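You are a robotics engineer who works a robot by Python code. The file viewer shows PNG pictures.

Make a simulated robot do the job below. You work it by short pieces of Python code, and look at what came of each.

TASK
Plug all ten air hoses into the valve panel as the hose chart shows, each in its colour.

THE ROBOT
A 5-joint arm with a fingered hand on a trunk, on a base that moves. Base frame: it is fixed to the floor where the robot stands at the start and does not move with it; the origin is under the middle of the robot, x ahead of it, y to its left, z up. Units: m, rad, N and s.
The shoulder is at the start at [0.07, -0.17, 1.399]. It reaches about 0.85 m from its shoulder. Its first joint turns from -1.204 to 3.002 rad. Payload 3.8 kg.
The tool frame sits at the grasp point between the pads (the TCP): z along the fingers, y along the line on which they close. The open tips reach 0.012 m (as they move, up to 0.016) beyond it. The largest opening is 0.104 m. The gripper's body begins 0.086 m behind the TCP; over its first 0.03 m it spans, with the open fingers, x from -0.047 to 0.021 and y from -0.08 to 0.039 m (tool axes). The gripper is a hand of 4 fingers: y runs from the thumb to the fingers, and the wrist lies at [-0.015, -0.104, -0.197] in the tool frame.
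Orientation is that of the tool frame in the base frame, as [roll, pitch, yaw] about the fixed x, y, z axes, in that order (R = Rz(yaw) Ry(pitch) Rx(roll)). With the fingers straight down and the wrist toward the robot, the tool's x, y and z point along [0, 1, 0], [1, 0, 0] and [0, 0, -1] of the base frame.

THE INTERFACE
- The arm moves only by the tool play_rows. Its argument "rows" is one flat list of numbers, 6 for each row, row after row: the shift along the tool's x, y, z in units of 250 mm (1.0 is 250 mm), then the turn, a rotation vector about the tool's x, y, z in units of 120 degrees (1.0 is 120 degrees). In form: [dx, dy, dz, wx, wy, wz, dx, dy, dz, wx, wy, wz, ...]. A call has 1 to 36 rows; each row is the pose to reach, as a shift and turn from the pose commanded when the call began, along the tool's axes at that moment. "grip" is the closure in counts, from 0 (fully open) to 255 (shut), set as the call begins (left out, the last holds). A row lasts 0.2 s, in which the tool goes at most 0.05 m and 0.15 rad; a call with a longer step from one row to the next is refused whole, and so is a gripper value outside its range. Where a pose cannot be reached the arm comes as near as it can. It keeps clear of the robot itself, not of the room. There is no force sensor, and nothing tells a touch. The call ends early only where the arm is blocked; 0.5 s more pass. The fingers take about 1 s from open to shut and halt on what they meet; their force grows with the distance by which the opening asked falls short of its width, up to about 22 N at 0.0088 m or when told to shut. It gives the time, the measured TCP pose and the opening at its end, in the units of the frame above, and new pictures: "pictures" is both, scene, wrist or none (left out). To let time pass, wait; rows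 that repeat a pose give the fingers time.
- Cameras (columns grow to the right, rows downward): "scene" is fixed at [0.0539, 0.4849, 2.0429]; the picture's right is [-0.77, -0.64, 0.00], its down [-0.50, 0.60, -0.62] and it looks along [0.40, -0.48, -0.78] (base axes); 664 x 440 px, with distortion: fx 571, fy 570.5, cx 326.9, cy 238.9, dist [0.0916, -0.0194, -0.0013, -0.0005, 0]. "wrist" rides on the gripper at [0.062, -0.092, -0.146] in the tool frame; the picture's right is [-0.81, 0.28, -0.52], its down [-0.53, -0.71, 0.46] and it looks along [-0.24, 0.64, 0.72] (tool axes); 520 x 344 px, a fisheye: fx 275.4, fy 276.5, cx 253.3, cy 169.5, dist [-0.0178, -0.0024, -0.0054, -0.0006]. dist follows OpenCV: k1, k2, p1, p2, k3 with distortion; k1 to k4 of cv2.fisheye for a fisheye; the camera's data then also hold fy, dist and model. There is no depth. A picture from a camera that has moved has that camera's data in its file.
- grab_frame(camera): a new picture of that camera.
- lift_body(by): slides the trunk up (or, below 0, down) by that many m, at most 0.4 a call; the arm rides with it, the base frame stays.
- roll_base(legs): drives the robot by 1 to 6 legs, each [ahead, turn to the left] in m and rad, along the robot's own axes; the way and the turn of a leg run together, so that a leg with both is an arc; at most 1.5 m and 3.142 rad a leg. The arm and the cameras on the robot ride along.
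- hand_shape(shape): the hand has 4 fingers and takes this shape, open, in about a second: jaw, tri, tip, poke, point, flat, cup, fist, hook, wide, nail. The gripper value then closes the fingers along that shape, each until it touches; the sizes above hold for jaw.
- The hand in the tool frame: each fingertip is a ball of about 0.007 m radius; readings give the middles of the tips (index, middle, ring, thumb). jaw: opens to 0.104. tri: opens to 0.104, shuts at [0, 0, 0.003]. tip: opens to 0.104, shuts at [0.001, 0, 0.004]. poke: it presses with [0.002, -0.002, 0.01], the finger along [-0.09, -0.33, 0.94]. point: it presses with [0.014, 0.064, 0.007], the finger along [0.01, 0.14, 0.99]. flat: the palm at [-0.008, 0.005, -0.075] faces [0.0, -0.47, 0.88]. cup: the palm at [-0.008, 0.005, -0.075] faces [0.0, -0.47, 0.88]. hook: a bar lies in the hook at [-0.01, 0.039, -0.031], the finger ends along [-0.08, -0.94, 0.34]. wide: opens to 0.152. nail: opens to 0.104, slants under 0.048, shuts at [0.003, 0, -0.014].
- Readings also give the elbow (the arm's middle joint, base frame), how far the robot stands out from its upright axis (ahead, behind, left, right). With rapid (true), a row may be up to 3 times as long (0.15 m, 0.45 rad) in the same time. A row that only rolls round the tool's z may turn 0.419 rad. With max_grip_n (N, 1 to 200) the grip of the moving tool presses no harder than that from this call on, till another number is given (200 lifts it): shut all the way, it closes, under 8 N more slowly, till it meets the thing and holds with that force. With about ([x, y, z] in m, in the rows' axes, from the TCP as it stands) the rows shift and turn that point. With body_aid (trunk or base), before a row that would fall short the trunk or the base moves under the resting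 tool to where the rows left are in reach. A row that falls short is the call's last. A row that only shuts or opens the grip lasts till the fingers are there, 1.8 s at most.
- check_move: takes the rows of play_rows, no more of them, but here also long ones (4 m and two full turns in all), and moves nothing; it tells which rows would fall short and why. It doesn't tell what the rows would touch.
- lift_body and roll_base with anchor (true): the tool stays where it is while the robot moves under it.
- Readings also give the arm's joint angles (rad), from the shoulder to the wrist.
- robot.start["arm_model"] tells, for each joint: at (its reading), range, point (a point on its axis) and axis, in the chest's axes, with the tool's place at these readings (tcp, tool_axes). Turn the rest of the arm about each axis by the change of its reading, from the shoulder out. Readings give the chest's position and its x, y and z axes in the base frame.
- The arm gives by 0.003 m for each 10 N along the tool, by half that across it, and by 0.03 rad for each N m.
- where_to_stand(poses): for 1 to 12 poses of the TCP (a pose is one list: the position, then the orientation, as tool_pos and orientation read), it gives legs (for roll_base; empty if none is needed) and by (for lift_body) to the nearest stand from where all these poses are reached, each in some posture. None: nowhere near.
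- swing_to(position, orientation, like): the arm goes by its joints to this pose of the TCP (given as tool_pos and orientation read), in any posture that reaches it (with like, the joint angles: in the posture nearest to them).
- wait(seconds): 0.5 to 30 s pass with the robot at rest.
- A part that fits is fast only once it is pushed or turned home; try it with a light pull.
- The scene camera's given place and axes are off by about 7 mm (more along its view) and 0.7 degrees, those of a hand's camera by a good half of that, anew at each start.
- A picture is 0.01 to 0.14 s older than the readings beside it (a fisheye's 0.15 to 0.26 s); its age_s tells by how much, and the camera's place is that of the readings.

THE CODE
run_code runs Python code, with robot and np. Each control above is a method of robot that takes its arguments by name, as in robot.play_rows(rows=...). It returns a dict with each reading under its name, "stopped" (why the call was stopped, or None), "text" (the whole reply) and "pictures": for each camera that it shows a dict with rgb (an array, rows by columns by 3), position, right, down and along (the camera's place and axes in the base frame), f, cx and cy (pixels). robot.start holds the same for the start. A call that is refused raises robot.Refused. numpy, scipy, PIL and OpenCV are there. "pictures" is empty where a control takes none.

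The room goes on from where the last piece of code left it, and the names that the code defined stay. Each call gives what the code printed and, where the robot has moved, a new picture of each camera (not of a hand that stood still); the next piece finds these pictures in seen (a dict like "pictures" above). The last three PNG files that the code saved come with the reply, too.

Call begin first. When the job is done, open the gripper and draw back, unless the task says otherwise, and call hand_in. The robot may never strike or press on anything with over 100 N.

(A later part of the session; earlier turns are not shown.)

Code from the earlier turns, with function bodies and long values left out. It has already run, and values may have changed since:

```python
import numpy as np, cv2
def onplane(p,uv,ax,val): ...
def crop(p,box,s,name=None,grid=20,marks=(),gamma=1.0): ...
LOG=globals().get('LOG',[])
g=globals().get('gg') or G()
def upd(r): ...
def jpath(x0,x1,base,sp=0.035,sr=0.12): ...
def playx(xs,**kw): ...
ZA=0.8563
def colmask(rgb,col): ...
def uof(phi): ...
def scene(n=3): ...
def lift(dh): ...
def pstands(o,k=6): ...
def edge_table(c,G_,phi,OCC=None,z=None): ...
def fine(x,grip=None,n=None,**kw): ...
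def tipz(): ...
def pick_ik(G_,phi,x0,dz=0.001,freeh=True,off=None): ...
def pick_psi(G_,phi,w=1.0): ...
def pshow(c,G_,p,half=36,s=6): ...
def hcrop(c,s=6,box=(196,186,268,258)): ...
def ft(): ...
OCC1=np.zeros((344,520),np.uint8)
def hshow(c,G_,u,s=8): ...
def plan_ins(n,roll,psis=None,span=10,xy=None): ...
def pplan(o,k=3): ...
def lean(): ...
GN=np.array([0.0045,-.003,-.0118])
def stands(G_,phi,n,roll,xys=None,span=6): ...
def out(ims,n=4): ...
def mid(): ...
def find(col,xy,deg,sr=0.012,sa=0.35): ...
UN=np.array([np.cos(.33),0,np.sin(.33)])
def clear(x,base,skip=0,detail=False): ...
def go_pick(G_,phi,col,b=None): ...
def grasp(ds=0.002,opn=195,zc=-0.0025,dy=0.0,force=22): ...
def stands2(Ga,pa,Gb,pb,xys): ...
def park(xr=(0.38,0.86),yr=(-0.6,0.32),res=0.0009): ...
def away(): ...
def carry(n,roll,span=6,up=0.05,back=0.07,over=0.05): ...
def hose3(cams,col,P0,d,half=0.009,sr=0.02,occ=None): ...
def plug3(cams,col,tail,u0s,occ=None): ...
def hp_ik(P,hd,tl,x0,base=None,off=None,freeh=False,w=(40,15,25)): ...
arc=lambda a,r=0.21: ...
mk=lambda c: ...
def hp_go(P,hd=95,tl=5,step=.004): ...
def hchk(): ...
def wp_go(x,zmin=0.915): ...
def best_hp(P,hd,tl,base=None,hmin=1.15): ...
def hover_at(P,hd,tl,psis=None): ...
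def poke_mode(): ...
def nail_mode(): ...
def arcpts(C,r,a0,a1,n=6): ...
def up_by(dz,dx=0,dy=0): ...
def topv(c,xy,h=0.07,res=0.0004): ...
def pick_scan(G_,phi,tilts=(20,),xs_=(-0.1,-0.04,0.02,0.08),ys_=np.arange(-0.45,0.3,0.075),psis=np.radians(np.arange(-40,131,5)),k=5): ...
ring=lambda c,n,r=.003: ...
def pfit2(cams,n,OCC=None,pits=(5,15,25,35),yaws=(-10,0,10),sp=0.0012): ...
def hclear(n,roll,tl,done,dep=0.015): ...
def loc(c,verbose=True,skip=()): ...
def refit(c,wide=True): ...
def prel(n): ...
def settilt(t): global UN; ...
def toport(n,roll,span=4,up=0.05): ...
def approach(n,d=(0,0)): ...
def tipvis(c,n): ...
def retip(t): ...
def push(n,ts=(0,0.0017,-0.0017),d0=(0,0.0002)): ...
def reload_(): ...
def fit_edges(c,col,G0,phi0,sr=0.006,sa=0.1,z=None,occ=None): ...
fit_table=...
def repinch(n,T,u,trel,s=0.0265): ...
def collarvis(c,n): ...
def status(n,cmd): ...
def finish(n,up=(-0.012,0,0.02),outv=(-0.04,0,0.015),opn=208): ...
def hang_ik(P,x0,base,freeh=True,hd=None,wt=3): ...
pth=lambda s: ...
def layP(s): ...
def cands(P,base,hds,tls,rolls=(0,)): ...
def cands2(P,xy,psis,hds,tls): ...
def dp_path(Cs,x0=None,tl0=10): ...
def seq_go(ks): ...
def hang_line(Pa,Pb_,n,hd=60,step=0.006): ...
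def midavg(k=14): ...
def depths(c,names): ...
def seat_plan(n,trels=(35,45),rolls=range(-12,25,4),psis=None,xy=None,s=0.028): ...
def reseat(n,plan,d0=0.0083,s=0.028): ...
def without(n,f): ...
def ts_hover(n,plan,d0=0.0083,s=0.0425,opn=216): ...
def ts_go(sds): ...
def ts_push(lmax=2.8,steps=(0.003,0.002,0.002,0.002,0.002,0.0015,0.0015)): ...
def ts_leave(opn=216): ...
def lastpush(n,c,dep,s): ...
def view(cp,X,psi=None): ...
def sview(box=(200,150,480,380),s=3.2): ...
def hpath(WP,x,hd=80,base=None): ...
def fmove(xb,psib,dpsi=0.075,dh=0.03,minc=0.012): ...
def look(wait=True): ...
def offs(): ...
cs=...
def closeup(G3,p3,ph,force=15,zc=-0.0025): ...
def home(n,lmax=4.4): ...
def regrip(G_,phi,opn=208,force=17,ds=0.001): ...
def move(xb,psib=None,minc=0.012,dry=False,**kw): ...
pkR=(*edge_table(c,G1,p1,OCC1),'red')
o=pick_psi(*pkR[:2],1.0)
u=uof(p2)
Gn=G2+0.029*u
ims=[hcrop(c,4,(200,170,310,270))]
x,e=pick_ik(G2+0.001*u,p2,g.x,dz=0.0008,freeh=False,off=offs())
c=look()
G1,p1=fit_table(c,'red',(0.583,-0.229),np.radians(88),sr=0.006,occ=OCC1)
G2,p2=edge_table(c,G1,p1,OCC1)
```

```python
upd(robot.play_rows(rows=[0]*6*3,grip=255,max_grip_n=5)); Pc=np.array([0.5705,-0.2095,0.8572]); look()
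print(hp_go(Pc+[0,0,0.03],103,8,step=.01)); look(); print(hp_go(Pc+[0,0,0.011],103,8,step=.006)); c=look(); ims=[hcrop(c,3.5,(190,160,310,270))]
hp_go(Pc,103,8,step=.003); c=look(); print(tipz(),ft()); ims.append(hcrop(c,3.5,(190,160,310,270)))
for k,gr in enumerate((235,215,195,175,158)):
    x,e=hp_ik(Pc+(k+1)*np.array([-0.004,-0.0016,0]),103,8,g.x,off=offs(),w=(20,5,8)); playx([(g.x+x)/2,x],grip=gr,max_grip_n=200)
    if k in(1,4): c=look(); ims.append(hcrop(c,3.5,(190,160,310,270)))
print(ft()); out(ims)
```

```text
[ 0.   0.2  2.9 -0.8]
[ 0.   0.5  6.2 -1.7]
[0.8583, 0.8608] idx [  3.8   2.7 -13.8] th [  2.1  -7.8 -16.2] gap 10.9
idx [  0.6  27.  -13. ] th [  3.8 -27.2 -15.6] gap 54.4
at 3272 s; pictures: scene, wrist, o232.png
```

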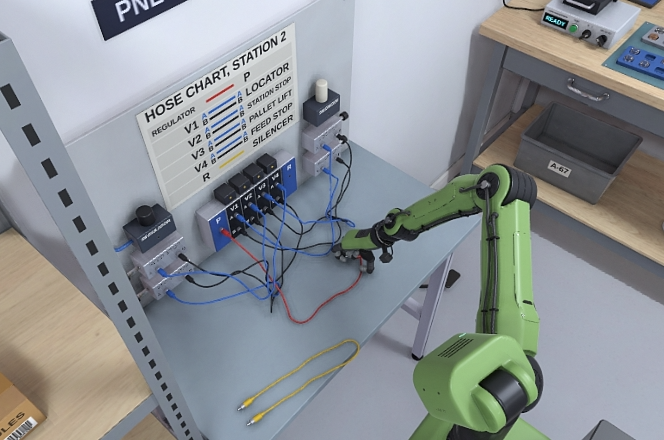

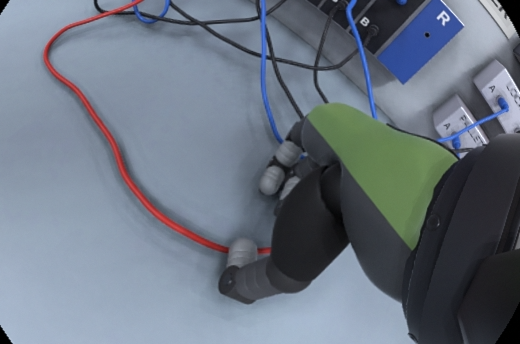

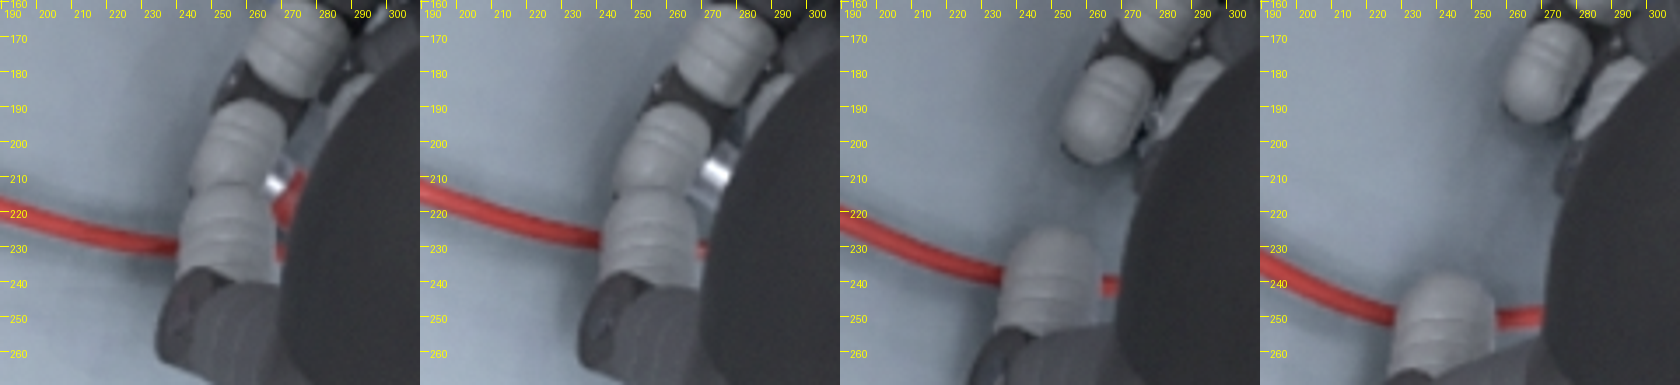

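```python
lift(0.035); upd(robot.play_rows(rows=[0]*6,grip=195)); look(); hp_go((0.545,-0.29,0.90),95,11,step=.01); upd(robot.wait(seconds=1.5)); c=look()
out([topv(c,(0.55,-0.225),h=0.06,res=0.00022)])
```

```text
at 3282 s; pictures: scene, wrist, o233.png
```

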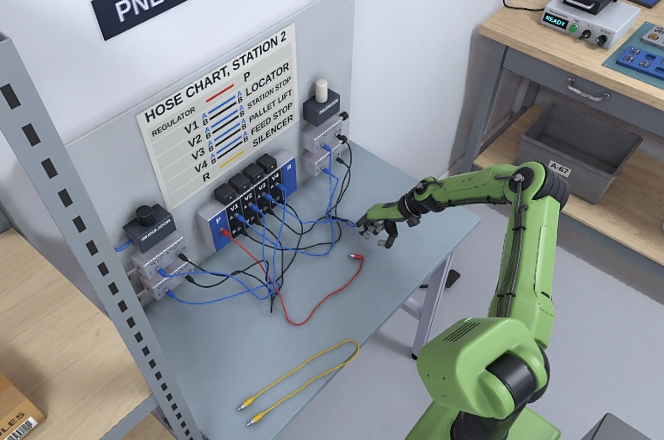

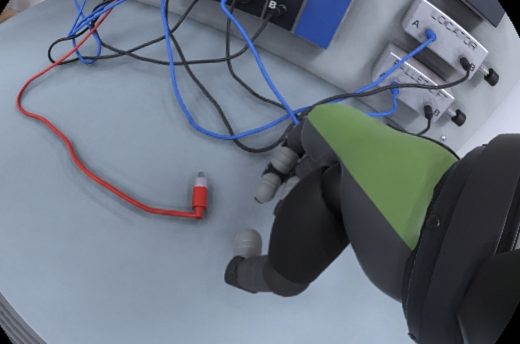

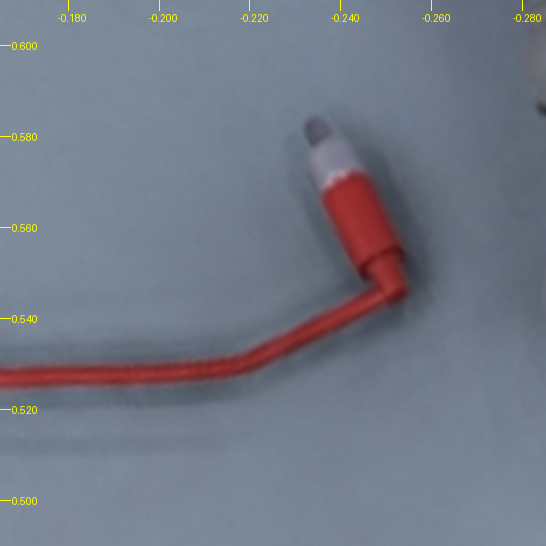

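```python
settilt(21); G1,p1=fit_table(c,'red',(0.561,-0.244),np.radians(24),sr=0.004,occ=OCC1); pkR=(*edge_table(c,G1,p1,OCC1),'red'); print(pkR[0],np.degrees(pkR[1]))
LEFT=[tuple(g.base[:2])]+[(x,y) for x in (-0.03,0.0,0.03,0.06) for y in (0.05,0.1,0.15,0.2,0.25)]
for r in (4,10):
    oR=stands(*pkR[:2],'REG',r,LEFT,span=3); pstands(oR,4)
```

```text
[ 0.5599 -0.2451  0.8563] 25.89934628840234
2.59 [-0.03  0.15  0.92] 1.0 [-0.69  0.85  0.86 -0.37  2.65  1.44] [ 0.67  0.89  0.91 -1.76  2.1   1.39] 4
2.61 [0.   0.2  0.74] 0.87 [-0.57  0.86  0.85 -0.34  2.45  1.44] [ 0.56  0.81  1.08 -1.78  2.1   1.42] 4
2.72 [-0.03  0.1   0.87] 1.09 [-0.52  0.81  1.07 -0.68  2.49  1.44] [ 0.67  0.9   0.83 -1.73  2.16  1.4 ] 4
2.77 [0.   0.15 0.79] 0.96 [-0.86  1.    1.25 -0.59  2.75  1.4 ] [ 0.54  0.8   0.98 -1.72  2.2   1.46] 4
2.55 [0.   0.15 0.79] 0.87 [-0.86  1.    1.25 -0.59  2.75  1.4 ] [ 0.63  0.72  1.01 -1.71  2.16  1.44] 10
2.81 [-0.03  0.1   0.87] 1.05 [-0.52  0.81  1.07 -0.68  2.49  1.44] [ 0.72  0.87  0.87 -1.76  2.13  1.39] 7
2.87 [0.03 0.15 0.57] 0.83 [-0.63  0.92  1.38 -0.72  2.39  1.4 ] [ 0.57  0.69  1.21 -1.85  2.17  1.43] 10
2.89 [0.  0.1 0.7] 0.96 [-0.63  0.89  1.36 -0.78  2.47  1.42] [ 0.62  0.72  0.92 -1.67  2.23  1.46] 10
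at 3282 s; pictures: none, as the robot has not moved
```

```python
oR=stands(*pkR[:2],'REG',8,[tuple(g.base[:2]),(0.0,0.15),(0.0,0.18),(0.02,0.17)],span=2); pstands(oR,4)
ims=[go_pick(*pkR,oR[0][1])]; out(ims); print(g.base,g.x.round(2))
g.Gh,g.uh=GN.copy(),UN.copy(); o=plan_ins('REG',8,span=3); pplan(o,2); print(clear(o[0][3],np.r_[g.base[:2],o[0][1]]))
```

```text
2.71 [0.   0.15 0.79] 0.87 [-0.86  1.    1.25 -0.59  2.75  1.4 ] [ 0.63  0.72  1.01 -1.71  2.16  1.44] 10
2.77 [0.   0.18 0.74] 0.83 [-0.67  0.9   1.03 -0.46  2.54  1.43] [ 0.62  0.71  1.01 -1.69  2.13  1.45] 10
2.89 [0.03 0.13 0.61] 0.92 [-0.74  0.99  1.46 -0.76  2.54  1.4 ] [ 0.52  0.74  1.17 -1.85  2.22  1.44] 6
2.93 [0.02 0.17 0.65] 0.87 [-0.77  0.99  1.28 -0.6   2.59  1.4 ] [ 0.51  0.74  1.12 -1.77  2.18  1.46] 6
legs [[0.0, 0.36], [-0.1, 0.0], [0.0, 0.34], [0.08, 0.0], [0.0, 0.09]]
move tlatlatlatla clear 0.092 box [ 0.47 -0.26  0.95] [0.54 0.03 1.08]
plug [ 0.5592 -0.2443  0.8563] 23.3 moved [-0.7  0.9  0. ]
[-0.0005  0.15    0.767 ] [-0.93  0.99  1.3  -0.6   2.77  1.45]
1.46 0.91 [ 0.5458  0.7242  0.9738 -1.6567  2.2141  1.482 ] (4, 7.7, 9.0, 0.017)
1.67 0.94 [ 0.5155  0.7551  0.9714 -1.6696  2.2268  1.482 ] (1, 5.2, 6.6, 0.017)
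0.05785265702861635
at 3307 s; pictures: scene, wrist, o234.png
```

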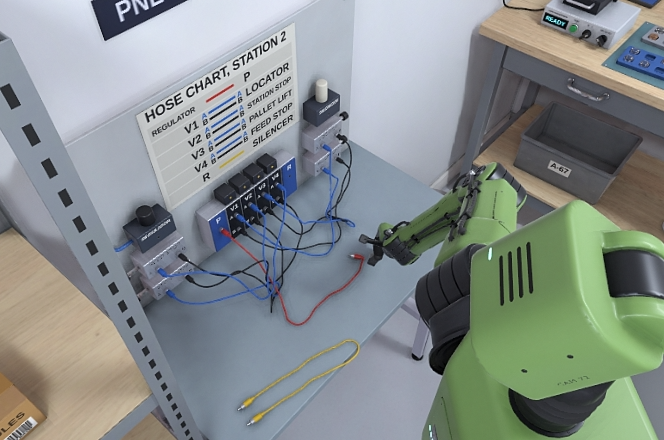

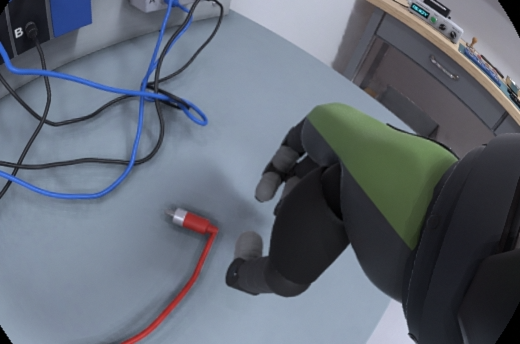

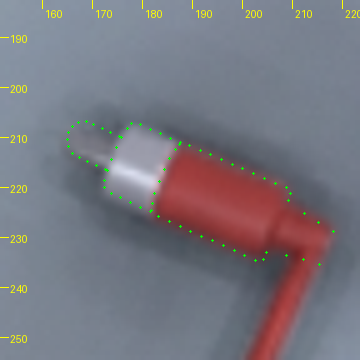

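```python
exec(cs.replace("g.sp,g.sr=0.022,0.09","g.sp,g.sr=0.033,0.13"))
ims=grasp(ds=0.001,opn=203,force=17); out(ims)
```

```text
refit [ 0.6 -0.1  0. ] 4.2
down [ 0.  -0.   0.   0.1  2.  -0.1] [0.8577, 0.8591]
shut idx [  4.5   8.6 -15.9] th [  2.6 -11.8 -17.6] gap 20.6 G [  3.8  -3.1 -13.9] tilt 19.0 yaw 3.1 tip [28.3 -1.7 -5.4]
priors [  3.7  -3.  -11.7] [  3.7  -2.6 -11.9]
up idx [  3.7   9.3 -14.3] th [  3.2 -12.3 -14.9] gap 21.6 G [  3.   -2.7 -12.3] tilt 25.3 yaw 2.0 tip [26.5 -1.8 -1.2]
at 3319 s; pictures: scene, wrist, o235.png
```

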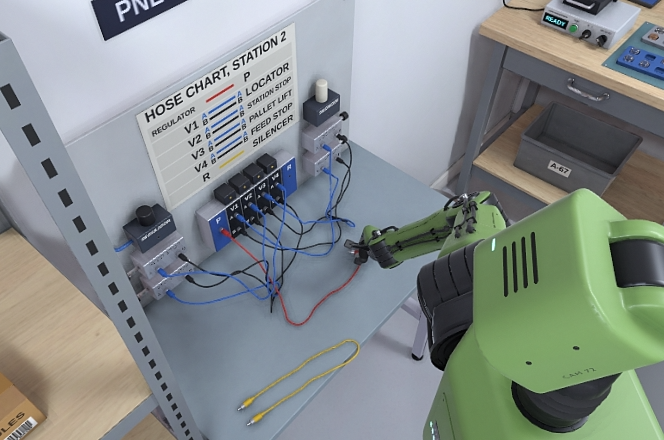

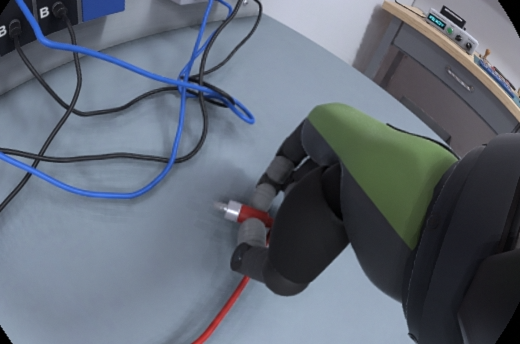

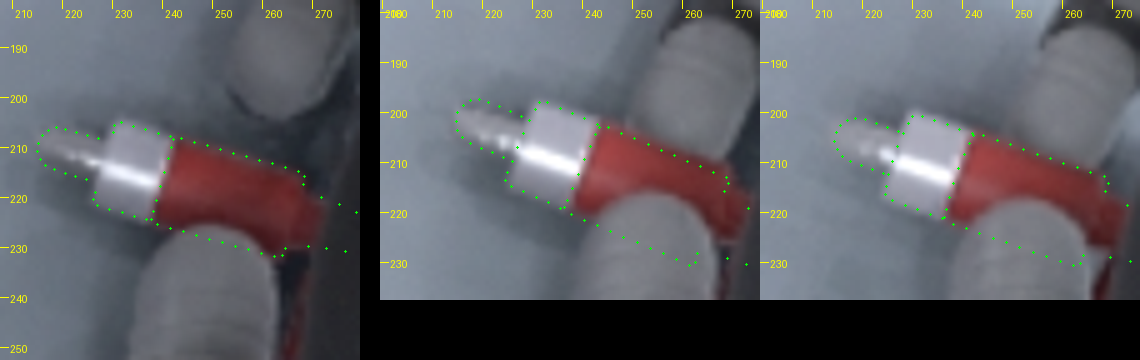

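```python
t=np.radians(22); g.uh=np.array([np.cos(t),0,np.sin(t)]); g.via=(-0.03,0,0.03)
ims=carry('REG',10,span=3)
def perp(): m=mid(); v=g.Gh-m; return round(float((-v[0]*g.uh[2]+v[2]*g.uh[0])*1000),1)
print('perp',perp(),ft()); out(ims+[sview((120,170,370,370),3)])
```

```text
1.2 0.87 [ 0.5597  0.7065  1.0387 -1.6744  2.2215  1.4662] (6, 10.0, 11.2, 0.016)
move altaltalt clear 0.065 box [ 0.56 -0.22  0.96] [0.66 0.13 1.1 ]
loc 1 [-0.6 -1.2  0.1] hand G [  3.5  -2.4 -10.6] tilt 20.4 yaw -0.6 tip [27.8 -2.7 -1.6]
tip [-46.1  -1.3  -1.6] axis [0.2 1.8] gap 21.8
perp 4.0 idx [  4.6   9.  -14.1] th [  3.2 -12.7 -15.4] gap 21.8
at 3333 s; pictures: scene, wrist, o236.png
```

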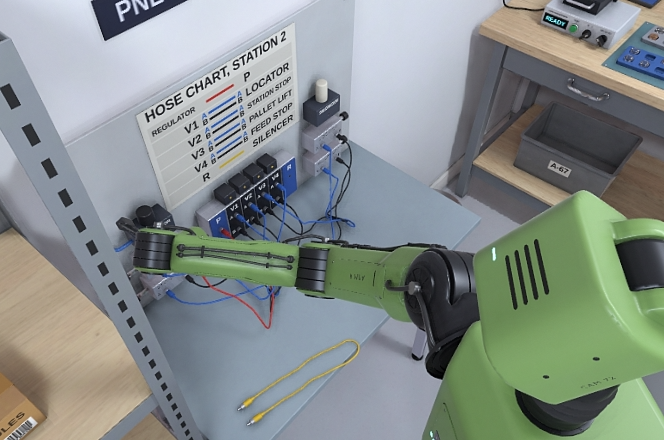

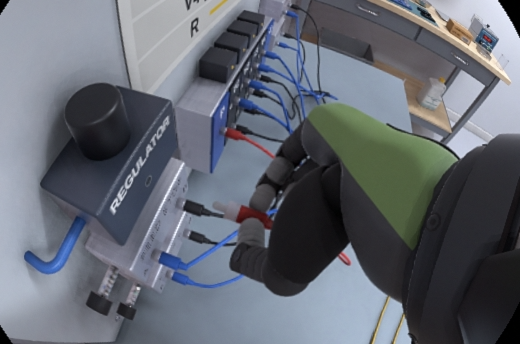

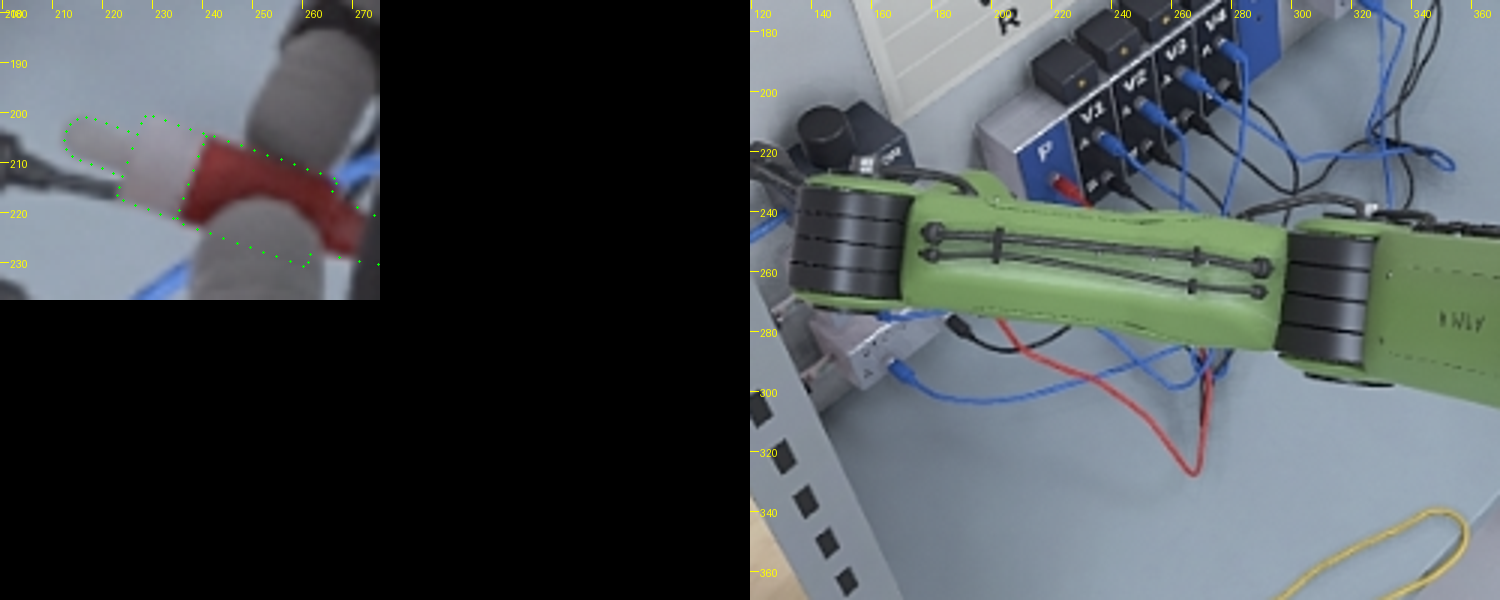

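```python
g.u0=g.uh.copy(); ims=approach('REG'); print('perp',perp()); out(ims+[hshow(g.c,g.Gh,g.uh,5)])
```

```text
final roll 11.0 clear 0.018 err 0.00 elbow 0.94
loc: no ports
hand G [  3.4  -2.4 -10.4] tilt 20.7 yaw -1.2 tip [27.7 -2.9 -1.2]
loc: no ports
hand G [  3.4  -2.3 -10.4] tilt 20.3 yaw -0.5 tip [27.8 -2.5 -1.4]
loc: no ports
tip [-4.4 -0.4  0.3] axis [0.1 0.4] gap 21.8
perp 4.2
at 3337 s; pictures: scene, wrist, o237.png
```

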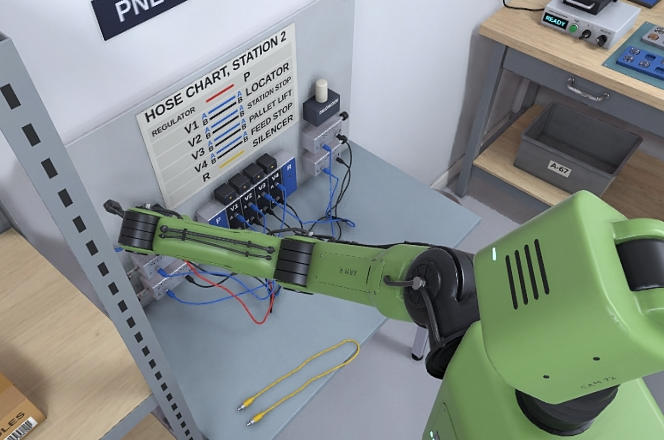

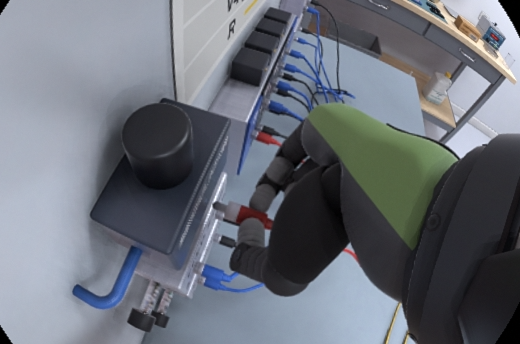

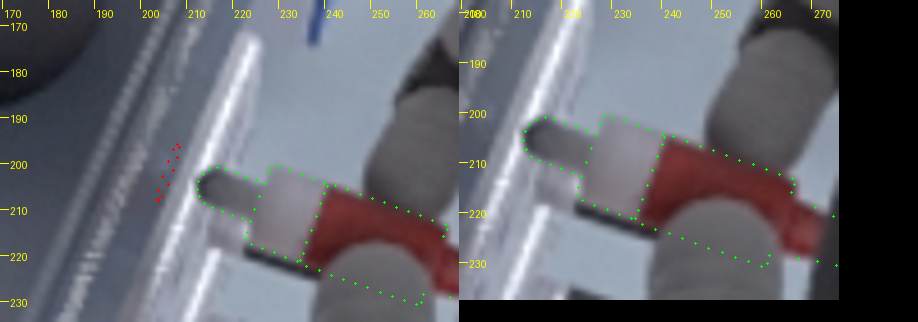

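```python
g.u0=g.uh.copy(); ims,ok=push('REG',ts=(-0.0012,0.0005,-0.0028),d0=(0.0003,0.0004))
if ok: ims+=finish('REG')
out(ims)
```

```text
cmd 3.8 hand [ 2.8 -2.7 -0.4] slip 0.0 side 0.0 depth 2.8 lean 0.5 gap 21.6
cmd 6.3 hand [5.9 0.6 1.7] slip 2.3 side -1.5 depth 3.7 lean 0.5 gap 20.6
pivot roll 10.4 -> 11.0
cmd 9.3 hand [ 5.9  1.4 -0. ] slip 2.8 side -1.5 depth 3.2 lean 1.0 gap 19.5
cmd 12.3 hand [7.7 1.9 1.8] slip 2.8 side -1.5 depth 4.9 lean 2.0 gap 19.5
cmd 14.3 hand [8.5 2.  0.9] slip 3.5 side -0.5 depth 5.0 lean 2.5 gap 19.2
cmd 16.3 hand [12.   0.8  1.4] slip 4.0 side -1.5 depth 8.0 lean 1.9 gap 19.2
cmd 18.1 hand [13.3  1.   1.1] slip 4.0 side -1.5 depth 9.3 lean 2.0 gap 19.2
cmd 19.9 hand [13.3  1.3  1. ] slip 4.2 side -1.0 depth 9.0 lean 2.9 gap 18.8
cmd 21.7 hand [13.5  1.3  1. ] slip 4.8 side 0.0 depth 8.8 lean 3.4 gap 19.3
cmd 11.3 hand [11.6  0.4  1. ] slip 2.5 side -1.5 depth 9.1 lean -0.4 gap 20.4
loc: no ports
REG depth 9.6 mm
at 3359 s; pictures: scene, wrist, o238.png
```

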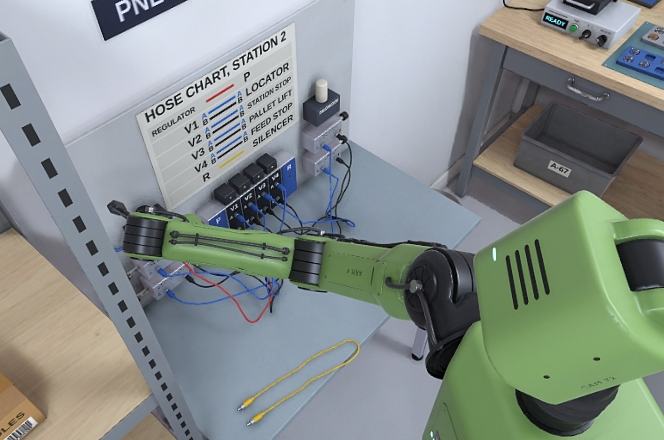

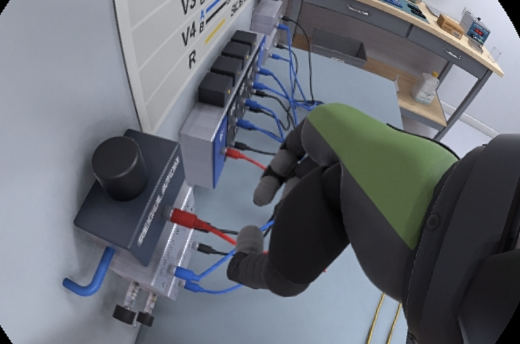

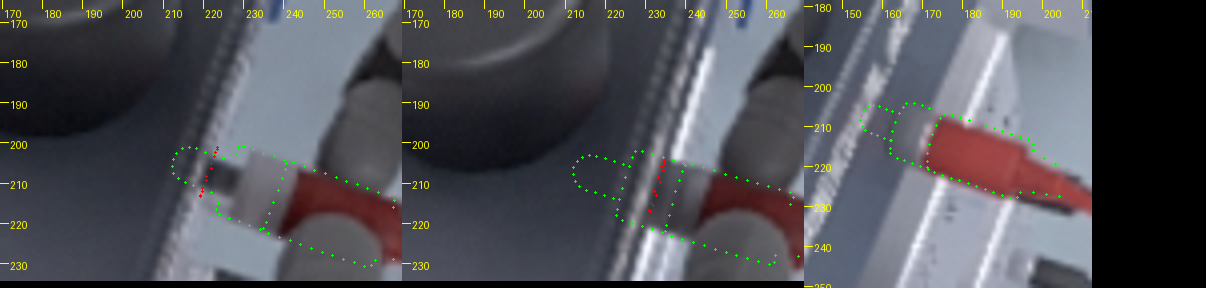

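```python
park(xr=(0.38,0.82),yr=(-0.6,0.28),res=0.0007)
pk1=find('yellow',(0.498,0.213),80); pk2=find('yellow',(0.46,0.225),78)
Gp=np.array([0.53,-0.46,ZA])
o=stands2(*pk1[:2],Gp,np.radians(10),[(x,y) for x in (-0.1,-0.05,0.0,0.05) for y in (-0.4,-0.33,-0.26,-0.19,-0.12)]); pstands(o,5)
```

```text
yellow [0.4987 0.2156] 80
yellow [0.4592 0.2254] 77
3.1 [ 0.   -0.19  1.82] 0.84 [-0.38  0.77  1.45 -1.15  2.38  1.4 ] [-0.61  0.75  1.47 -1.16  2.71  1.44] 21
3.2 [ 0.   -0.12  1.75] 0.7 [-0.59  0.85  1.69 -1.2   2.5   1.38] [-0.55  0.79  1.37 -1.02  2.58  1.44] 21
3.32 [ 0.05 -0.12  1.88] 0.7 [-0.78  0.88  1.82 -1.29  2.74  1.38] [-0.78  0.87  1.63 -1.12  2.77  1.4 ] 21
3.32 [-0.05 -0.19  1.75] 0.77 [-0.23  0.75  1.25 -1.02  2.22  1.42] [-0.38  0.74  1.32 -1.13  2.5   1.44] 21
3.33 [-0.1  -0.33  1.54] 0.98 [ 0.56  0.71  1.26 -1.49  1.54  1.16] [-0.21  0.68  1.21 -1.28  2.55  1.44] 21
at 3364 s; pictures: scene, wrist, o239.png
```

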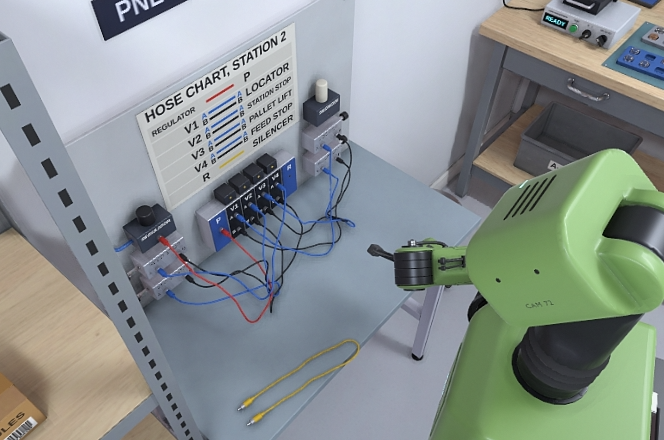

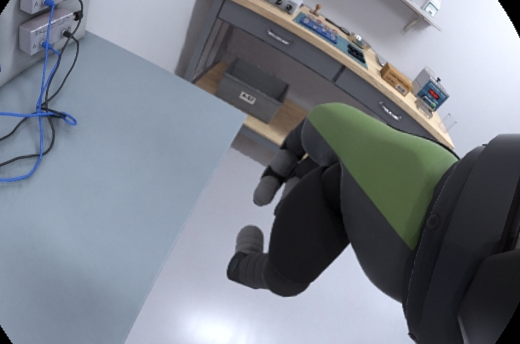

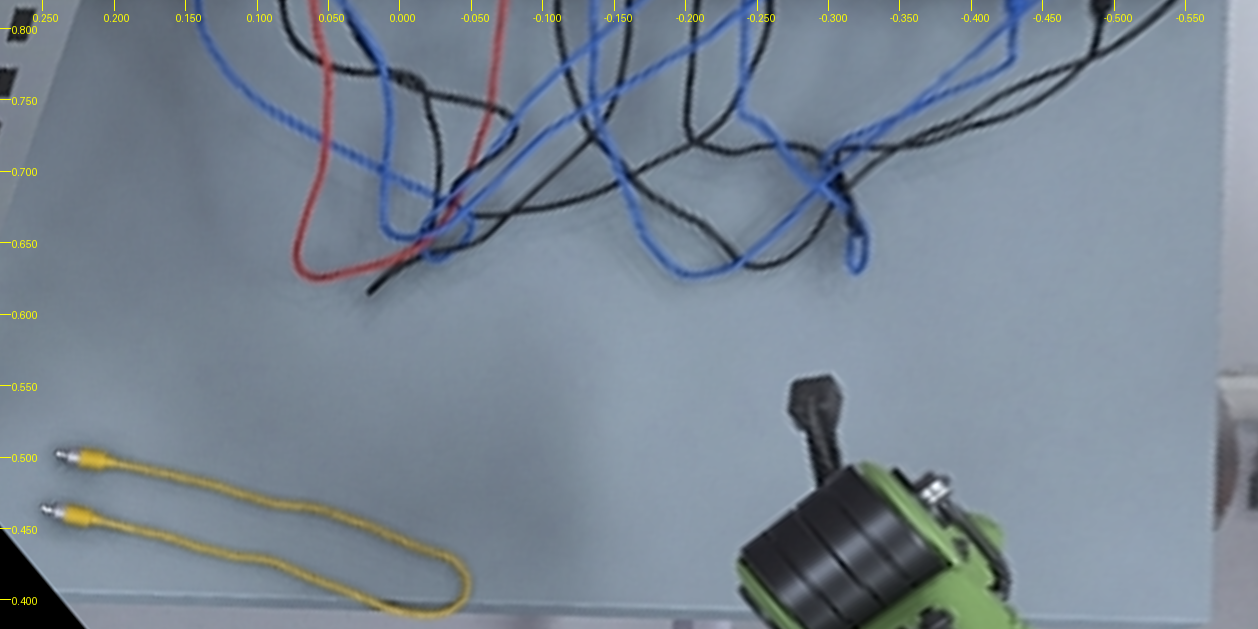

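```python
ims=[go_pick(*pk1,o[0][1])]; out(ims+[topv(g.c,(0.485,0.21),h=0.05,res=0.00025)]); print(g.base,g.x.round(2),clear(g.x,g.base))
```

```text
legs [[0.0, 0.73], [-0.5, 0.0], [0.0, -0.69], [0.27, 0.0], [0.0, 1.47]]
move tlatla clear 0.075 box [0.35 0.11 0.96] [0.49 0.18 1.07]
plug [0.4994 0.2147 0.8563] 78.1 moved [ 0.7 -0.9  0. ]
[ 0.0024 -0.1841  1.82  ] [-0.54  0.8   1.55 -1.14  2.49  1.45] 0.03808933795060832
at 3384 s; pictures: scene, wrist, o240.png
```

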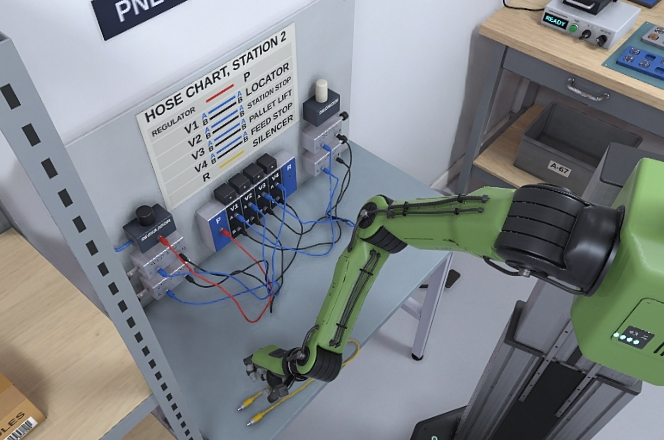

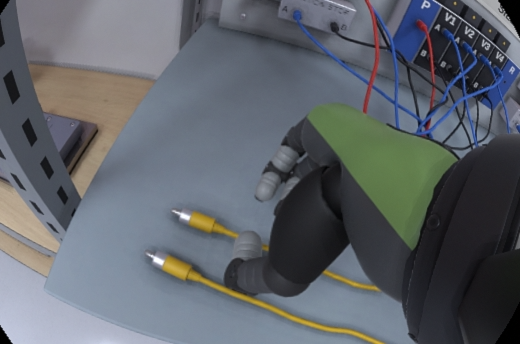

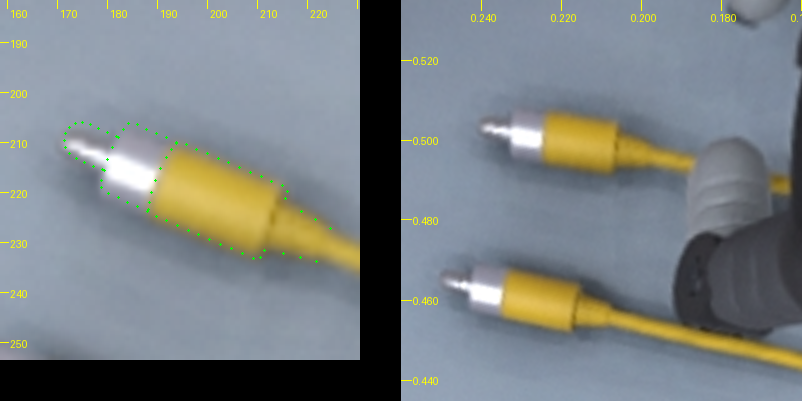

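```python
ims=grasp(ds=0.001,opn=211,force=13,dy=-0.0015); print(perp()); out(ims)
```

```text
refit [-0.2  0.7  0. ] 5.6
STOPPED: stopped in row 7: the arm was blocked; the commanded pose is now the measured one
clock: 3389.4
tool_pos: [0.4774, 0.2202, 0.8468]
orientation: [-3.09, -0.383, 1.458]
width: 0.0176
shape: nail
fingertips: [[0.0027, 0.016, -0.0131], [-0.0091, -0.0045, -0.047], [-0.0248, -0.007, -0.055], [0.0069, -0.0116, -0.0191]]
joint angles: [-0.429, 0.757, 0.0, 1.461, 0.0, -1.049, 2.374]
elbow: [0.3931, -0.0928, 1.181]
joints allow a turn about the tool's z of: [0.0, 0.0]
trunk travel left (
STOPPED: the arm was blocked; the commanded pose is now the measured one
down [ 0.   0.   0.   0.2  2.1 -0. ] [0.8633, 0.8685]
Traceback (most recent call last):
  File "code366", line 1, in <module>
    ims=grasp(ds=0.001,opn=211,force=13,dy=-0.0015); print(perp()); out(ims)
Exception: tips not down
at 3392 s; pictures: scene, wrist, o241.png
```

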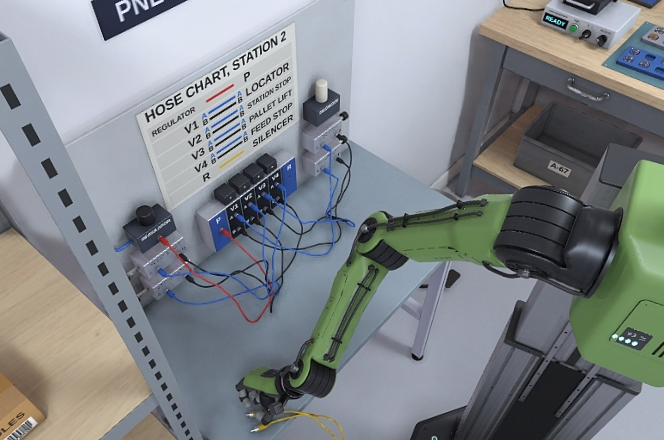

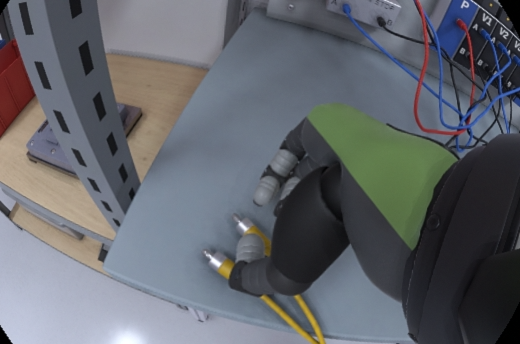

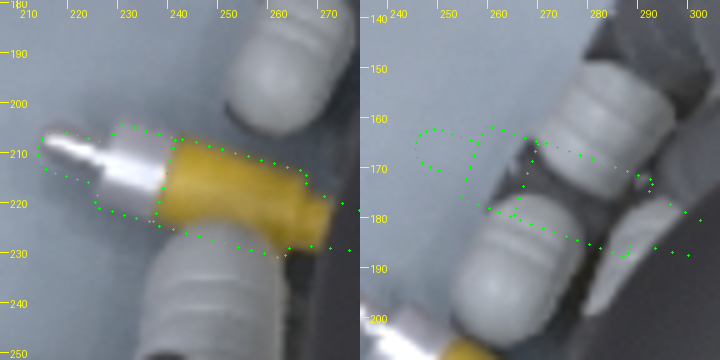

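```python
c=look(); S=scene(); g.S=S; print(g.p,g.base,lean(),g.r['clock'])
for l in LOG[-9:]: print(l['clock'],np.round(l['tool_pos'],4),np.round(l['chest position'],4),np.round(np.array(l['chest axes'])[2],4),l.get('stopped'))
out([crop(c,(150,170,400,344),3.4,grid=20,gamma=.8),crop(S,(200,340,400,440),4.2,grid=20)])
```

```text
[0.4696 0.2295 0.873 ] [ 0.0024 -0.1841  1.82  ] -0.0 3394.9
3383.9 [0.4934 0.1826 0.8794] [ 0.0028 -0.1853  1.4462] [0.0003 0.0001 1.    ] None
3385.2 [0.4933 0.1826 0.8793] [ 0.0027 -0.1854  1.4462] [0.0002 0.     1.    ] None
3386.1 [0.5021 0.2166 0.8775] [ 0.0027 -0.185   1.4462] [0.0003 0.0003 1.    ] None
3387.0 [0.5    0.2177 0.8515] [ 0.0021 -0.1862  1.4189] [-0.0002 -0.0005  1.    ] None
3387.6 [0.4994 0.2175 0.851 ] [ 0.0019 -0.186   1.4191] [-0.0003 -0.0004  1.    ] None
3389.4 [0.4774 0.2202 0.8468] [-0.0029 -0.1911  1.4191] [-0.0037 -0.004   1.    ] stopped in row 7: the arm was blocked; the commanded pose is now the measured one
3390.3 [0.461  0.2294 0.8496] [ 0.0005 -0.1893  1.4186] [-0.0018 -0.0029  1.    ] the arm was blocked; the commanded pose is now the measured one
3391.6 [0.4694 0.2295 0.8732] [ 0.0038 -0.1859  1.4414] [0.0005 0.0003 1.    ] None
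3394.9 [0.4696 0.2295 0.873 ] [ 0.0035 -0.1861  1.4416] [0.0003 0.0001 1.    ] None
at 3395 s; pictures: scene, wrist, o242.png
```

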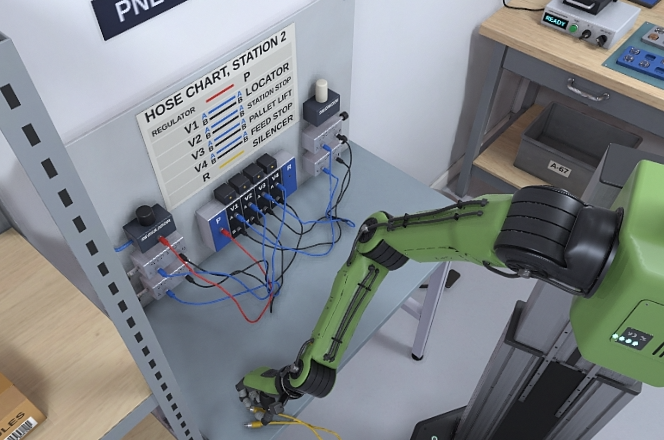

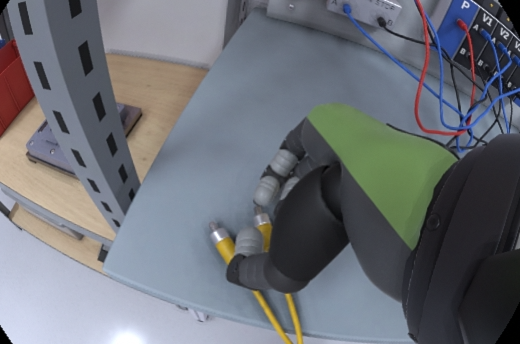

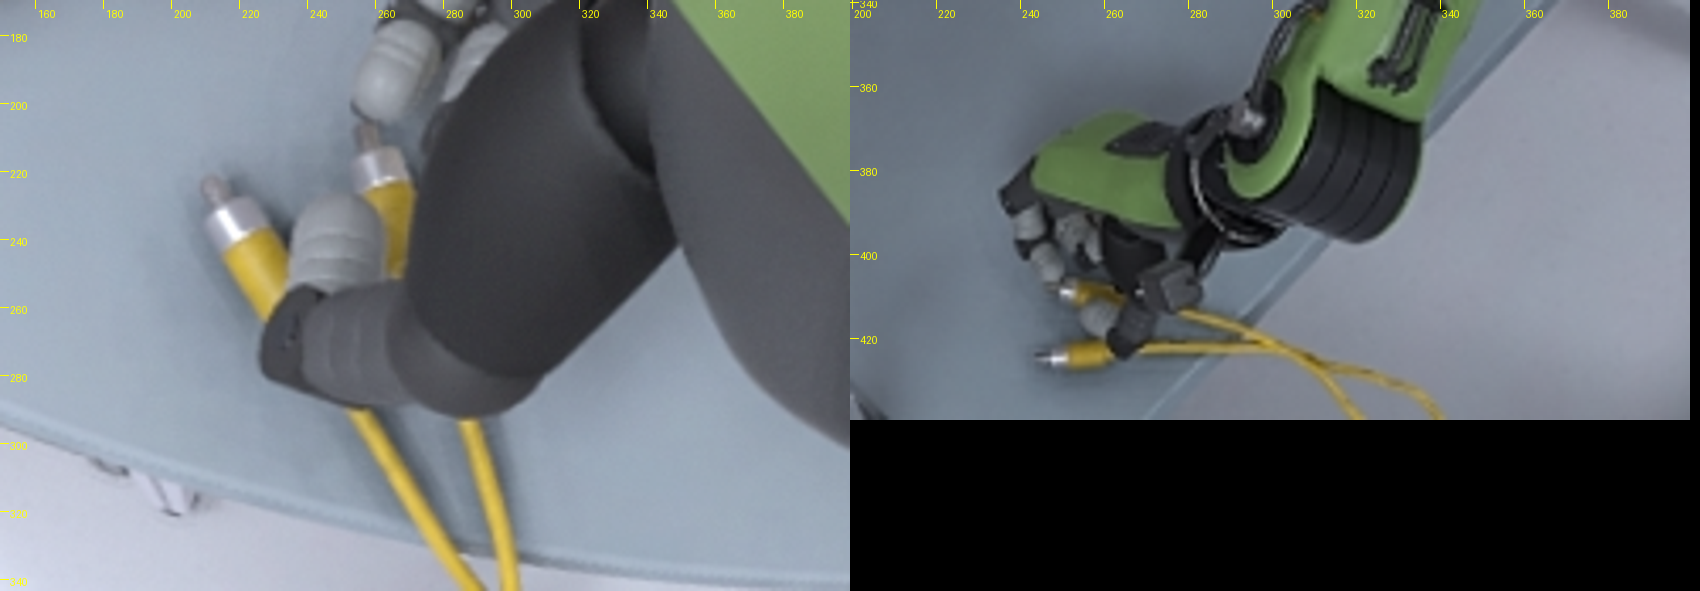

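```python
c0=c; c=look(False)
def ycent(cc,box):
    M=colmask(cc['rgb'],'yellow')[box[1]:box[3],box[0]:box[2]]>0.6; ys,xs=np.nonzero(M); k=np.argsort(ys)[:40]; return xs[k].mean()+box[0],ys[k].mean()+box[1]
for cc in (c0,c): print([onplane(cc,ycent(cc,b),2,ZA).round(4) for b in ((195,200,238,290),(252,195,275,290))])
print(g.r['clock'],onplane(c0,(211,222),2,ZA),onplane(c0,(224,250),2,ZA),onplane(c0,(257,206),2,ZA),onplane(c0,(265,235),2,ZA),onplane(c0,(285,333),2,0.852),onplane(c0,(299,335),2,0.852))
out([crop(c0,(170,170,330,344),3.4,grid=20,gamma=.8),crop(c,(170,170,330,344),3.4,grid=20,gamma=.8)])
```

```text
[array([0.4606, 0.2416, 0.8563]), array([0.4793, 0.2167, 0.8563])]
[array([0.4606, 0.2416, 0.8563]), array([0.4793, 0.2167, 0.8563])]
3394.9 [0.471  0.2557 0.8563] [0.4527 0.2413 0.8563] [0.4937 0.2256 0.8563] [0.4716 0.2152 0.8563] [0.4044 0.1877 0.852 ] [0.4044 0.1777 0.852 ]
at 3395 s; pictures: o243.png
```

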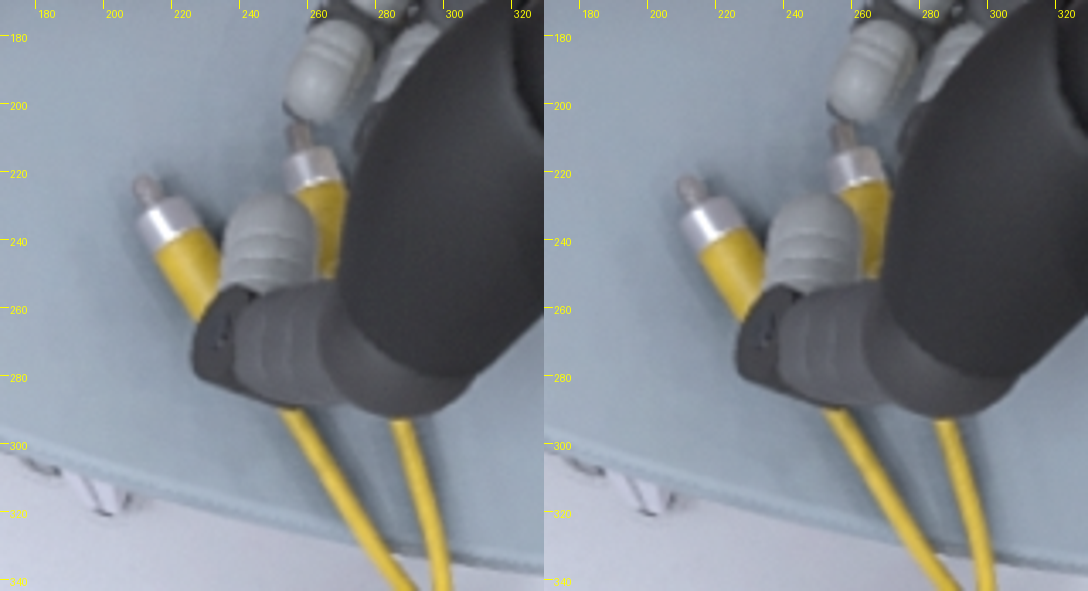

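```python
r=robot.grab_frame(camera='scene'); r2=robot.grab_frame(camera='wrist')
from PIL import Image
a=Image.fromarray(r['pictures']['scene']['rgb']).resize((1328,880),Image.LANCZOS); a.save('cur_s.png')
b=Image.fromarray(r2['pictures']['wrist']['rgb']).resize((1040,688),Image.LANCZOS); b.save('cur_w.png')
```

```text
at 3395 s; pictures: cur_s.png, cur_w.png
```

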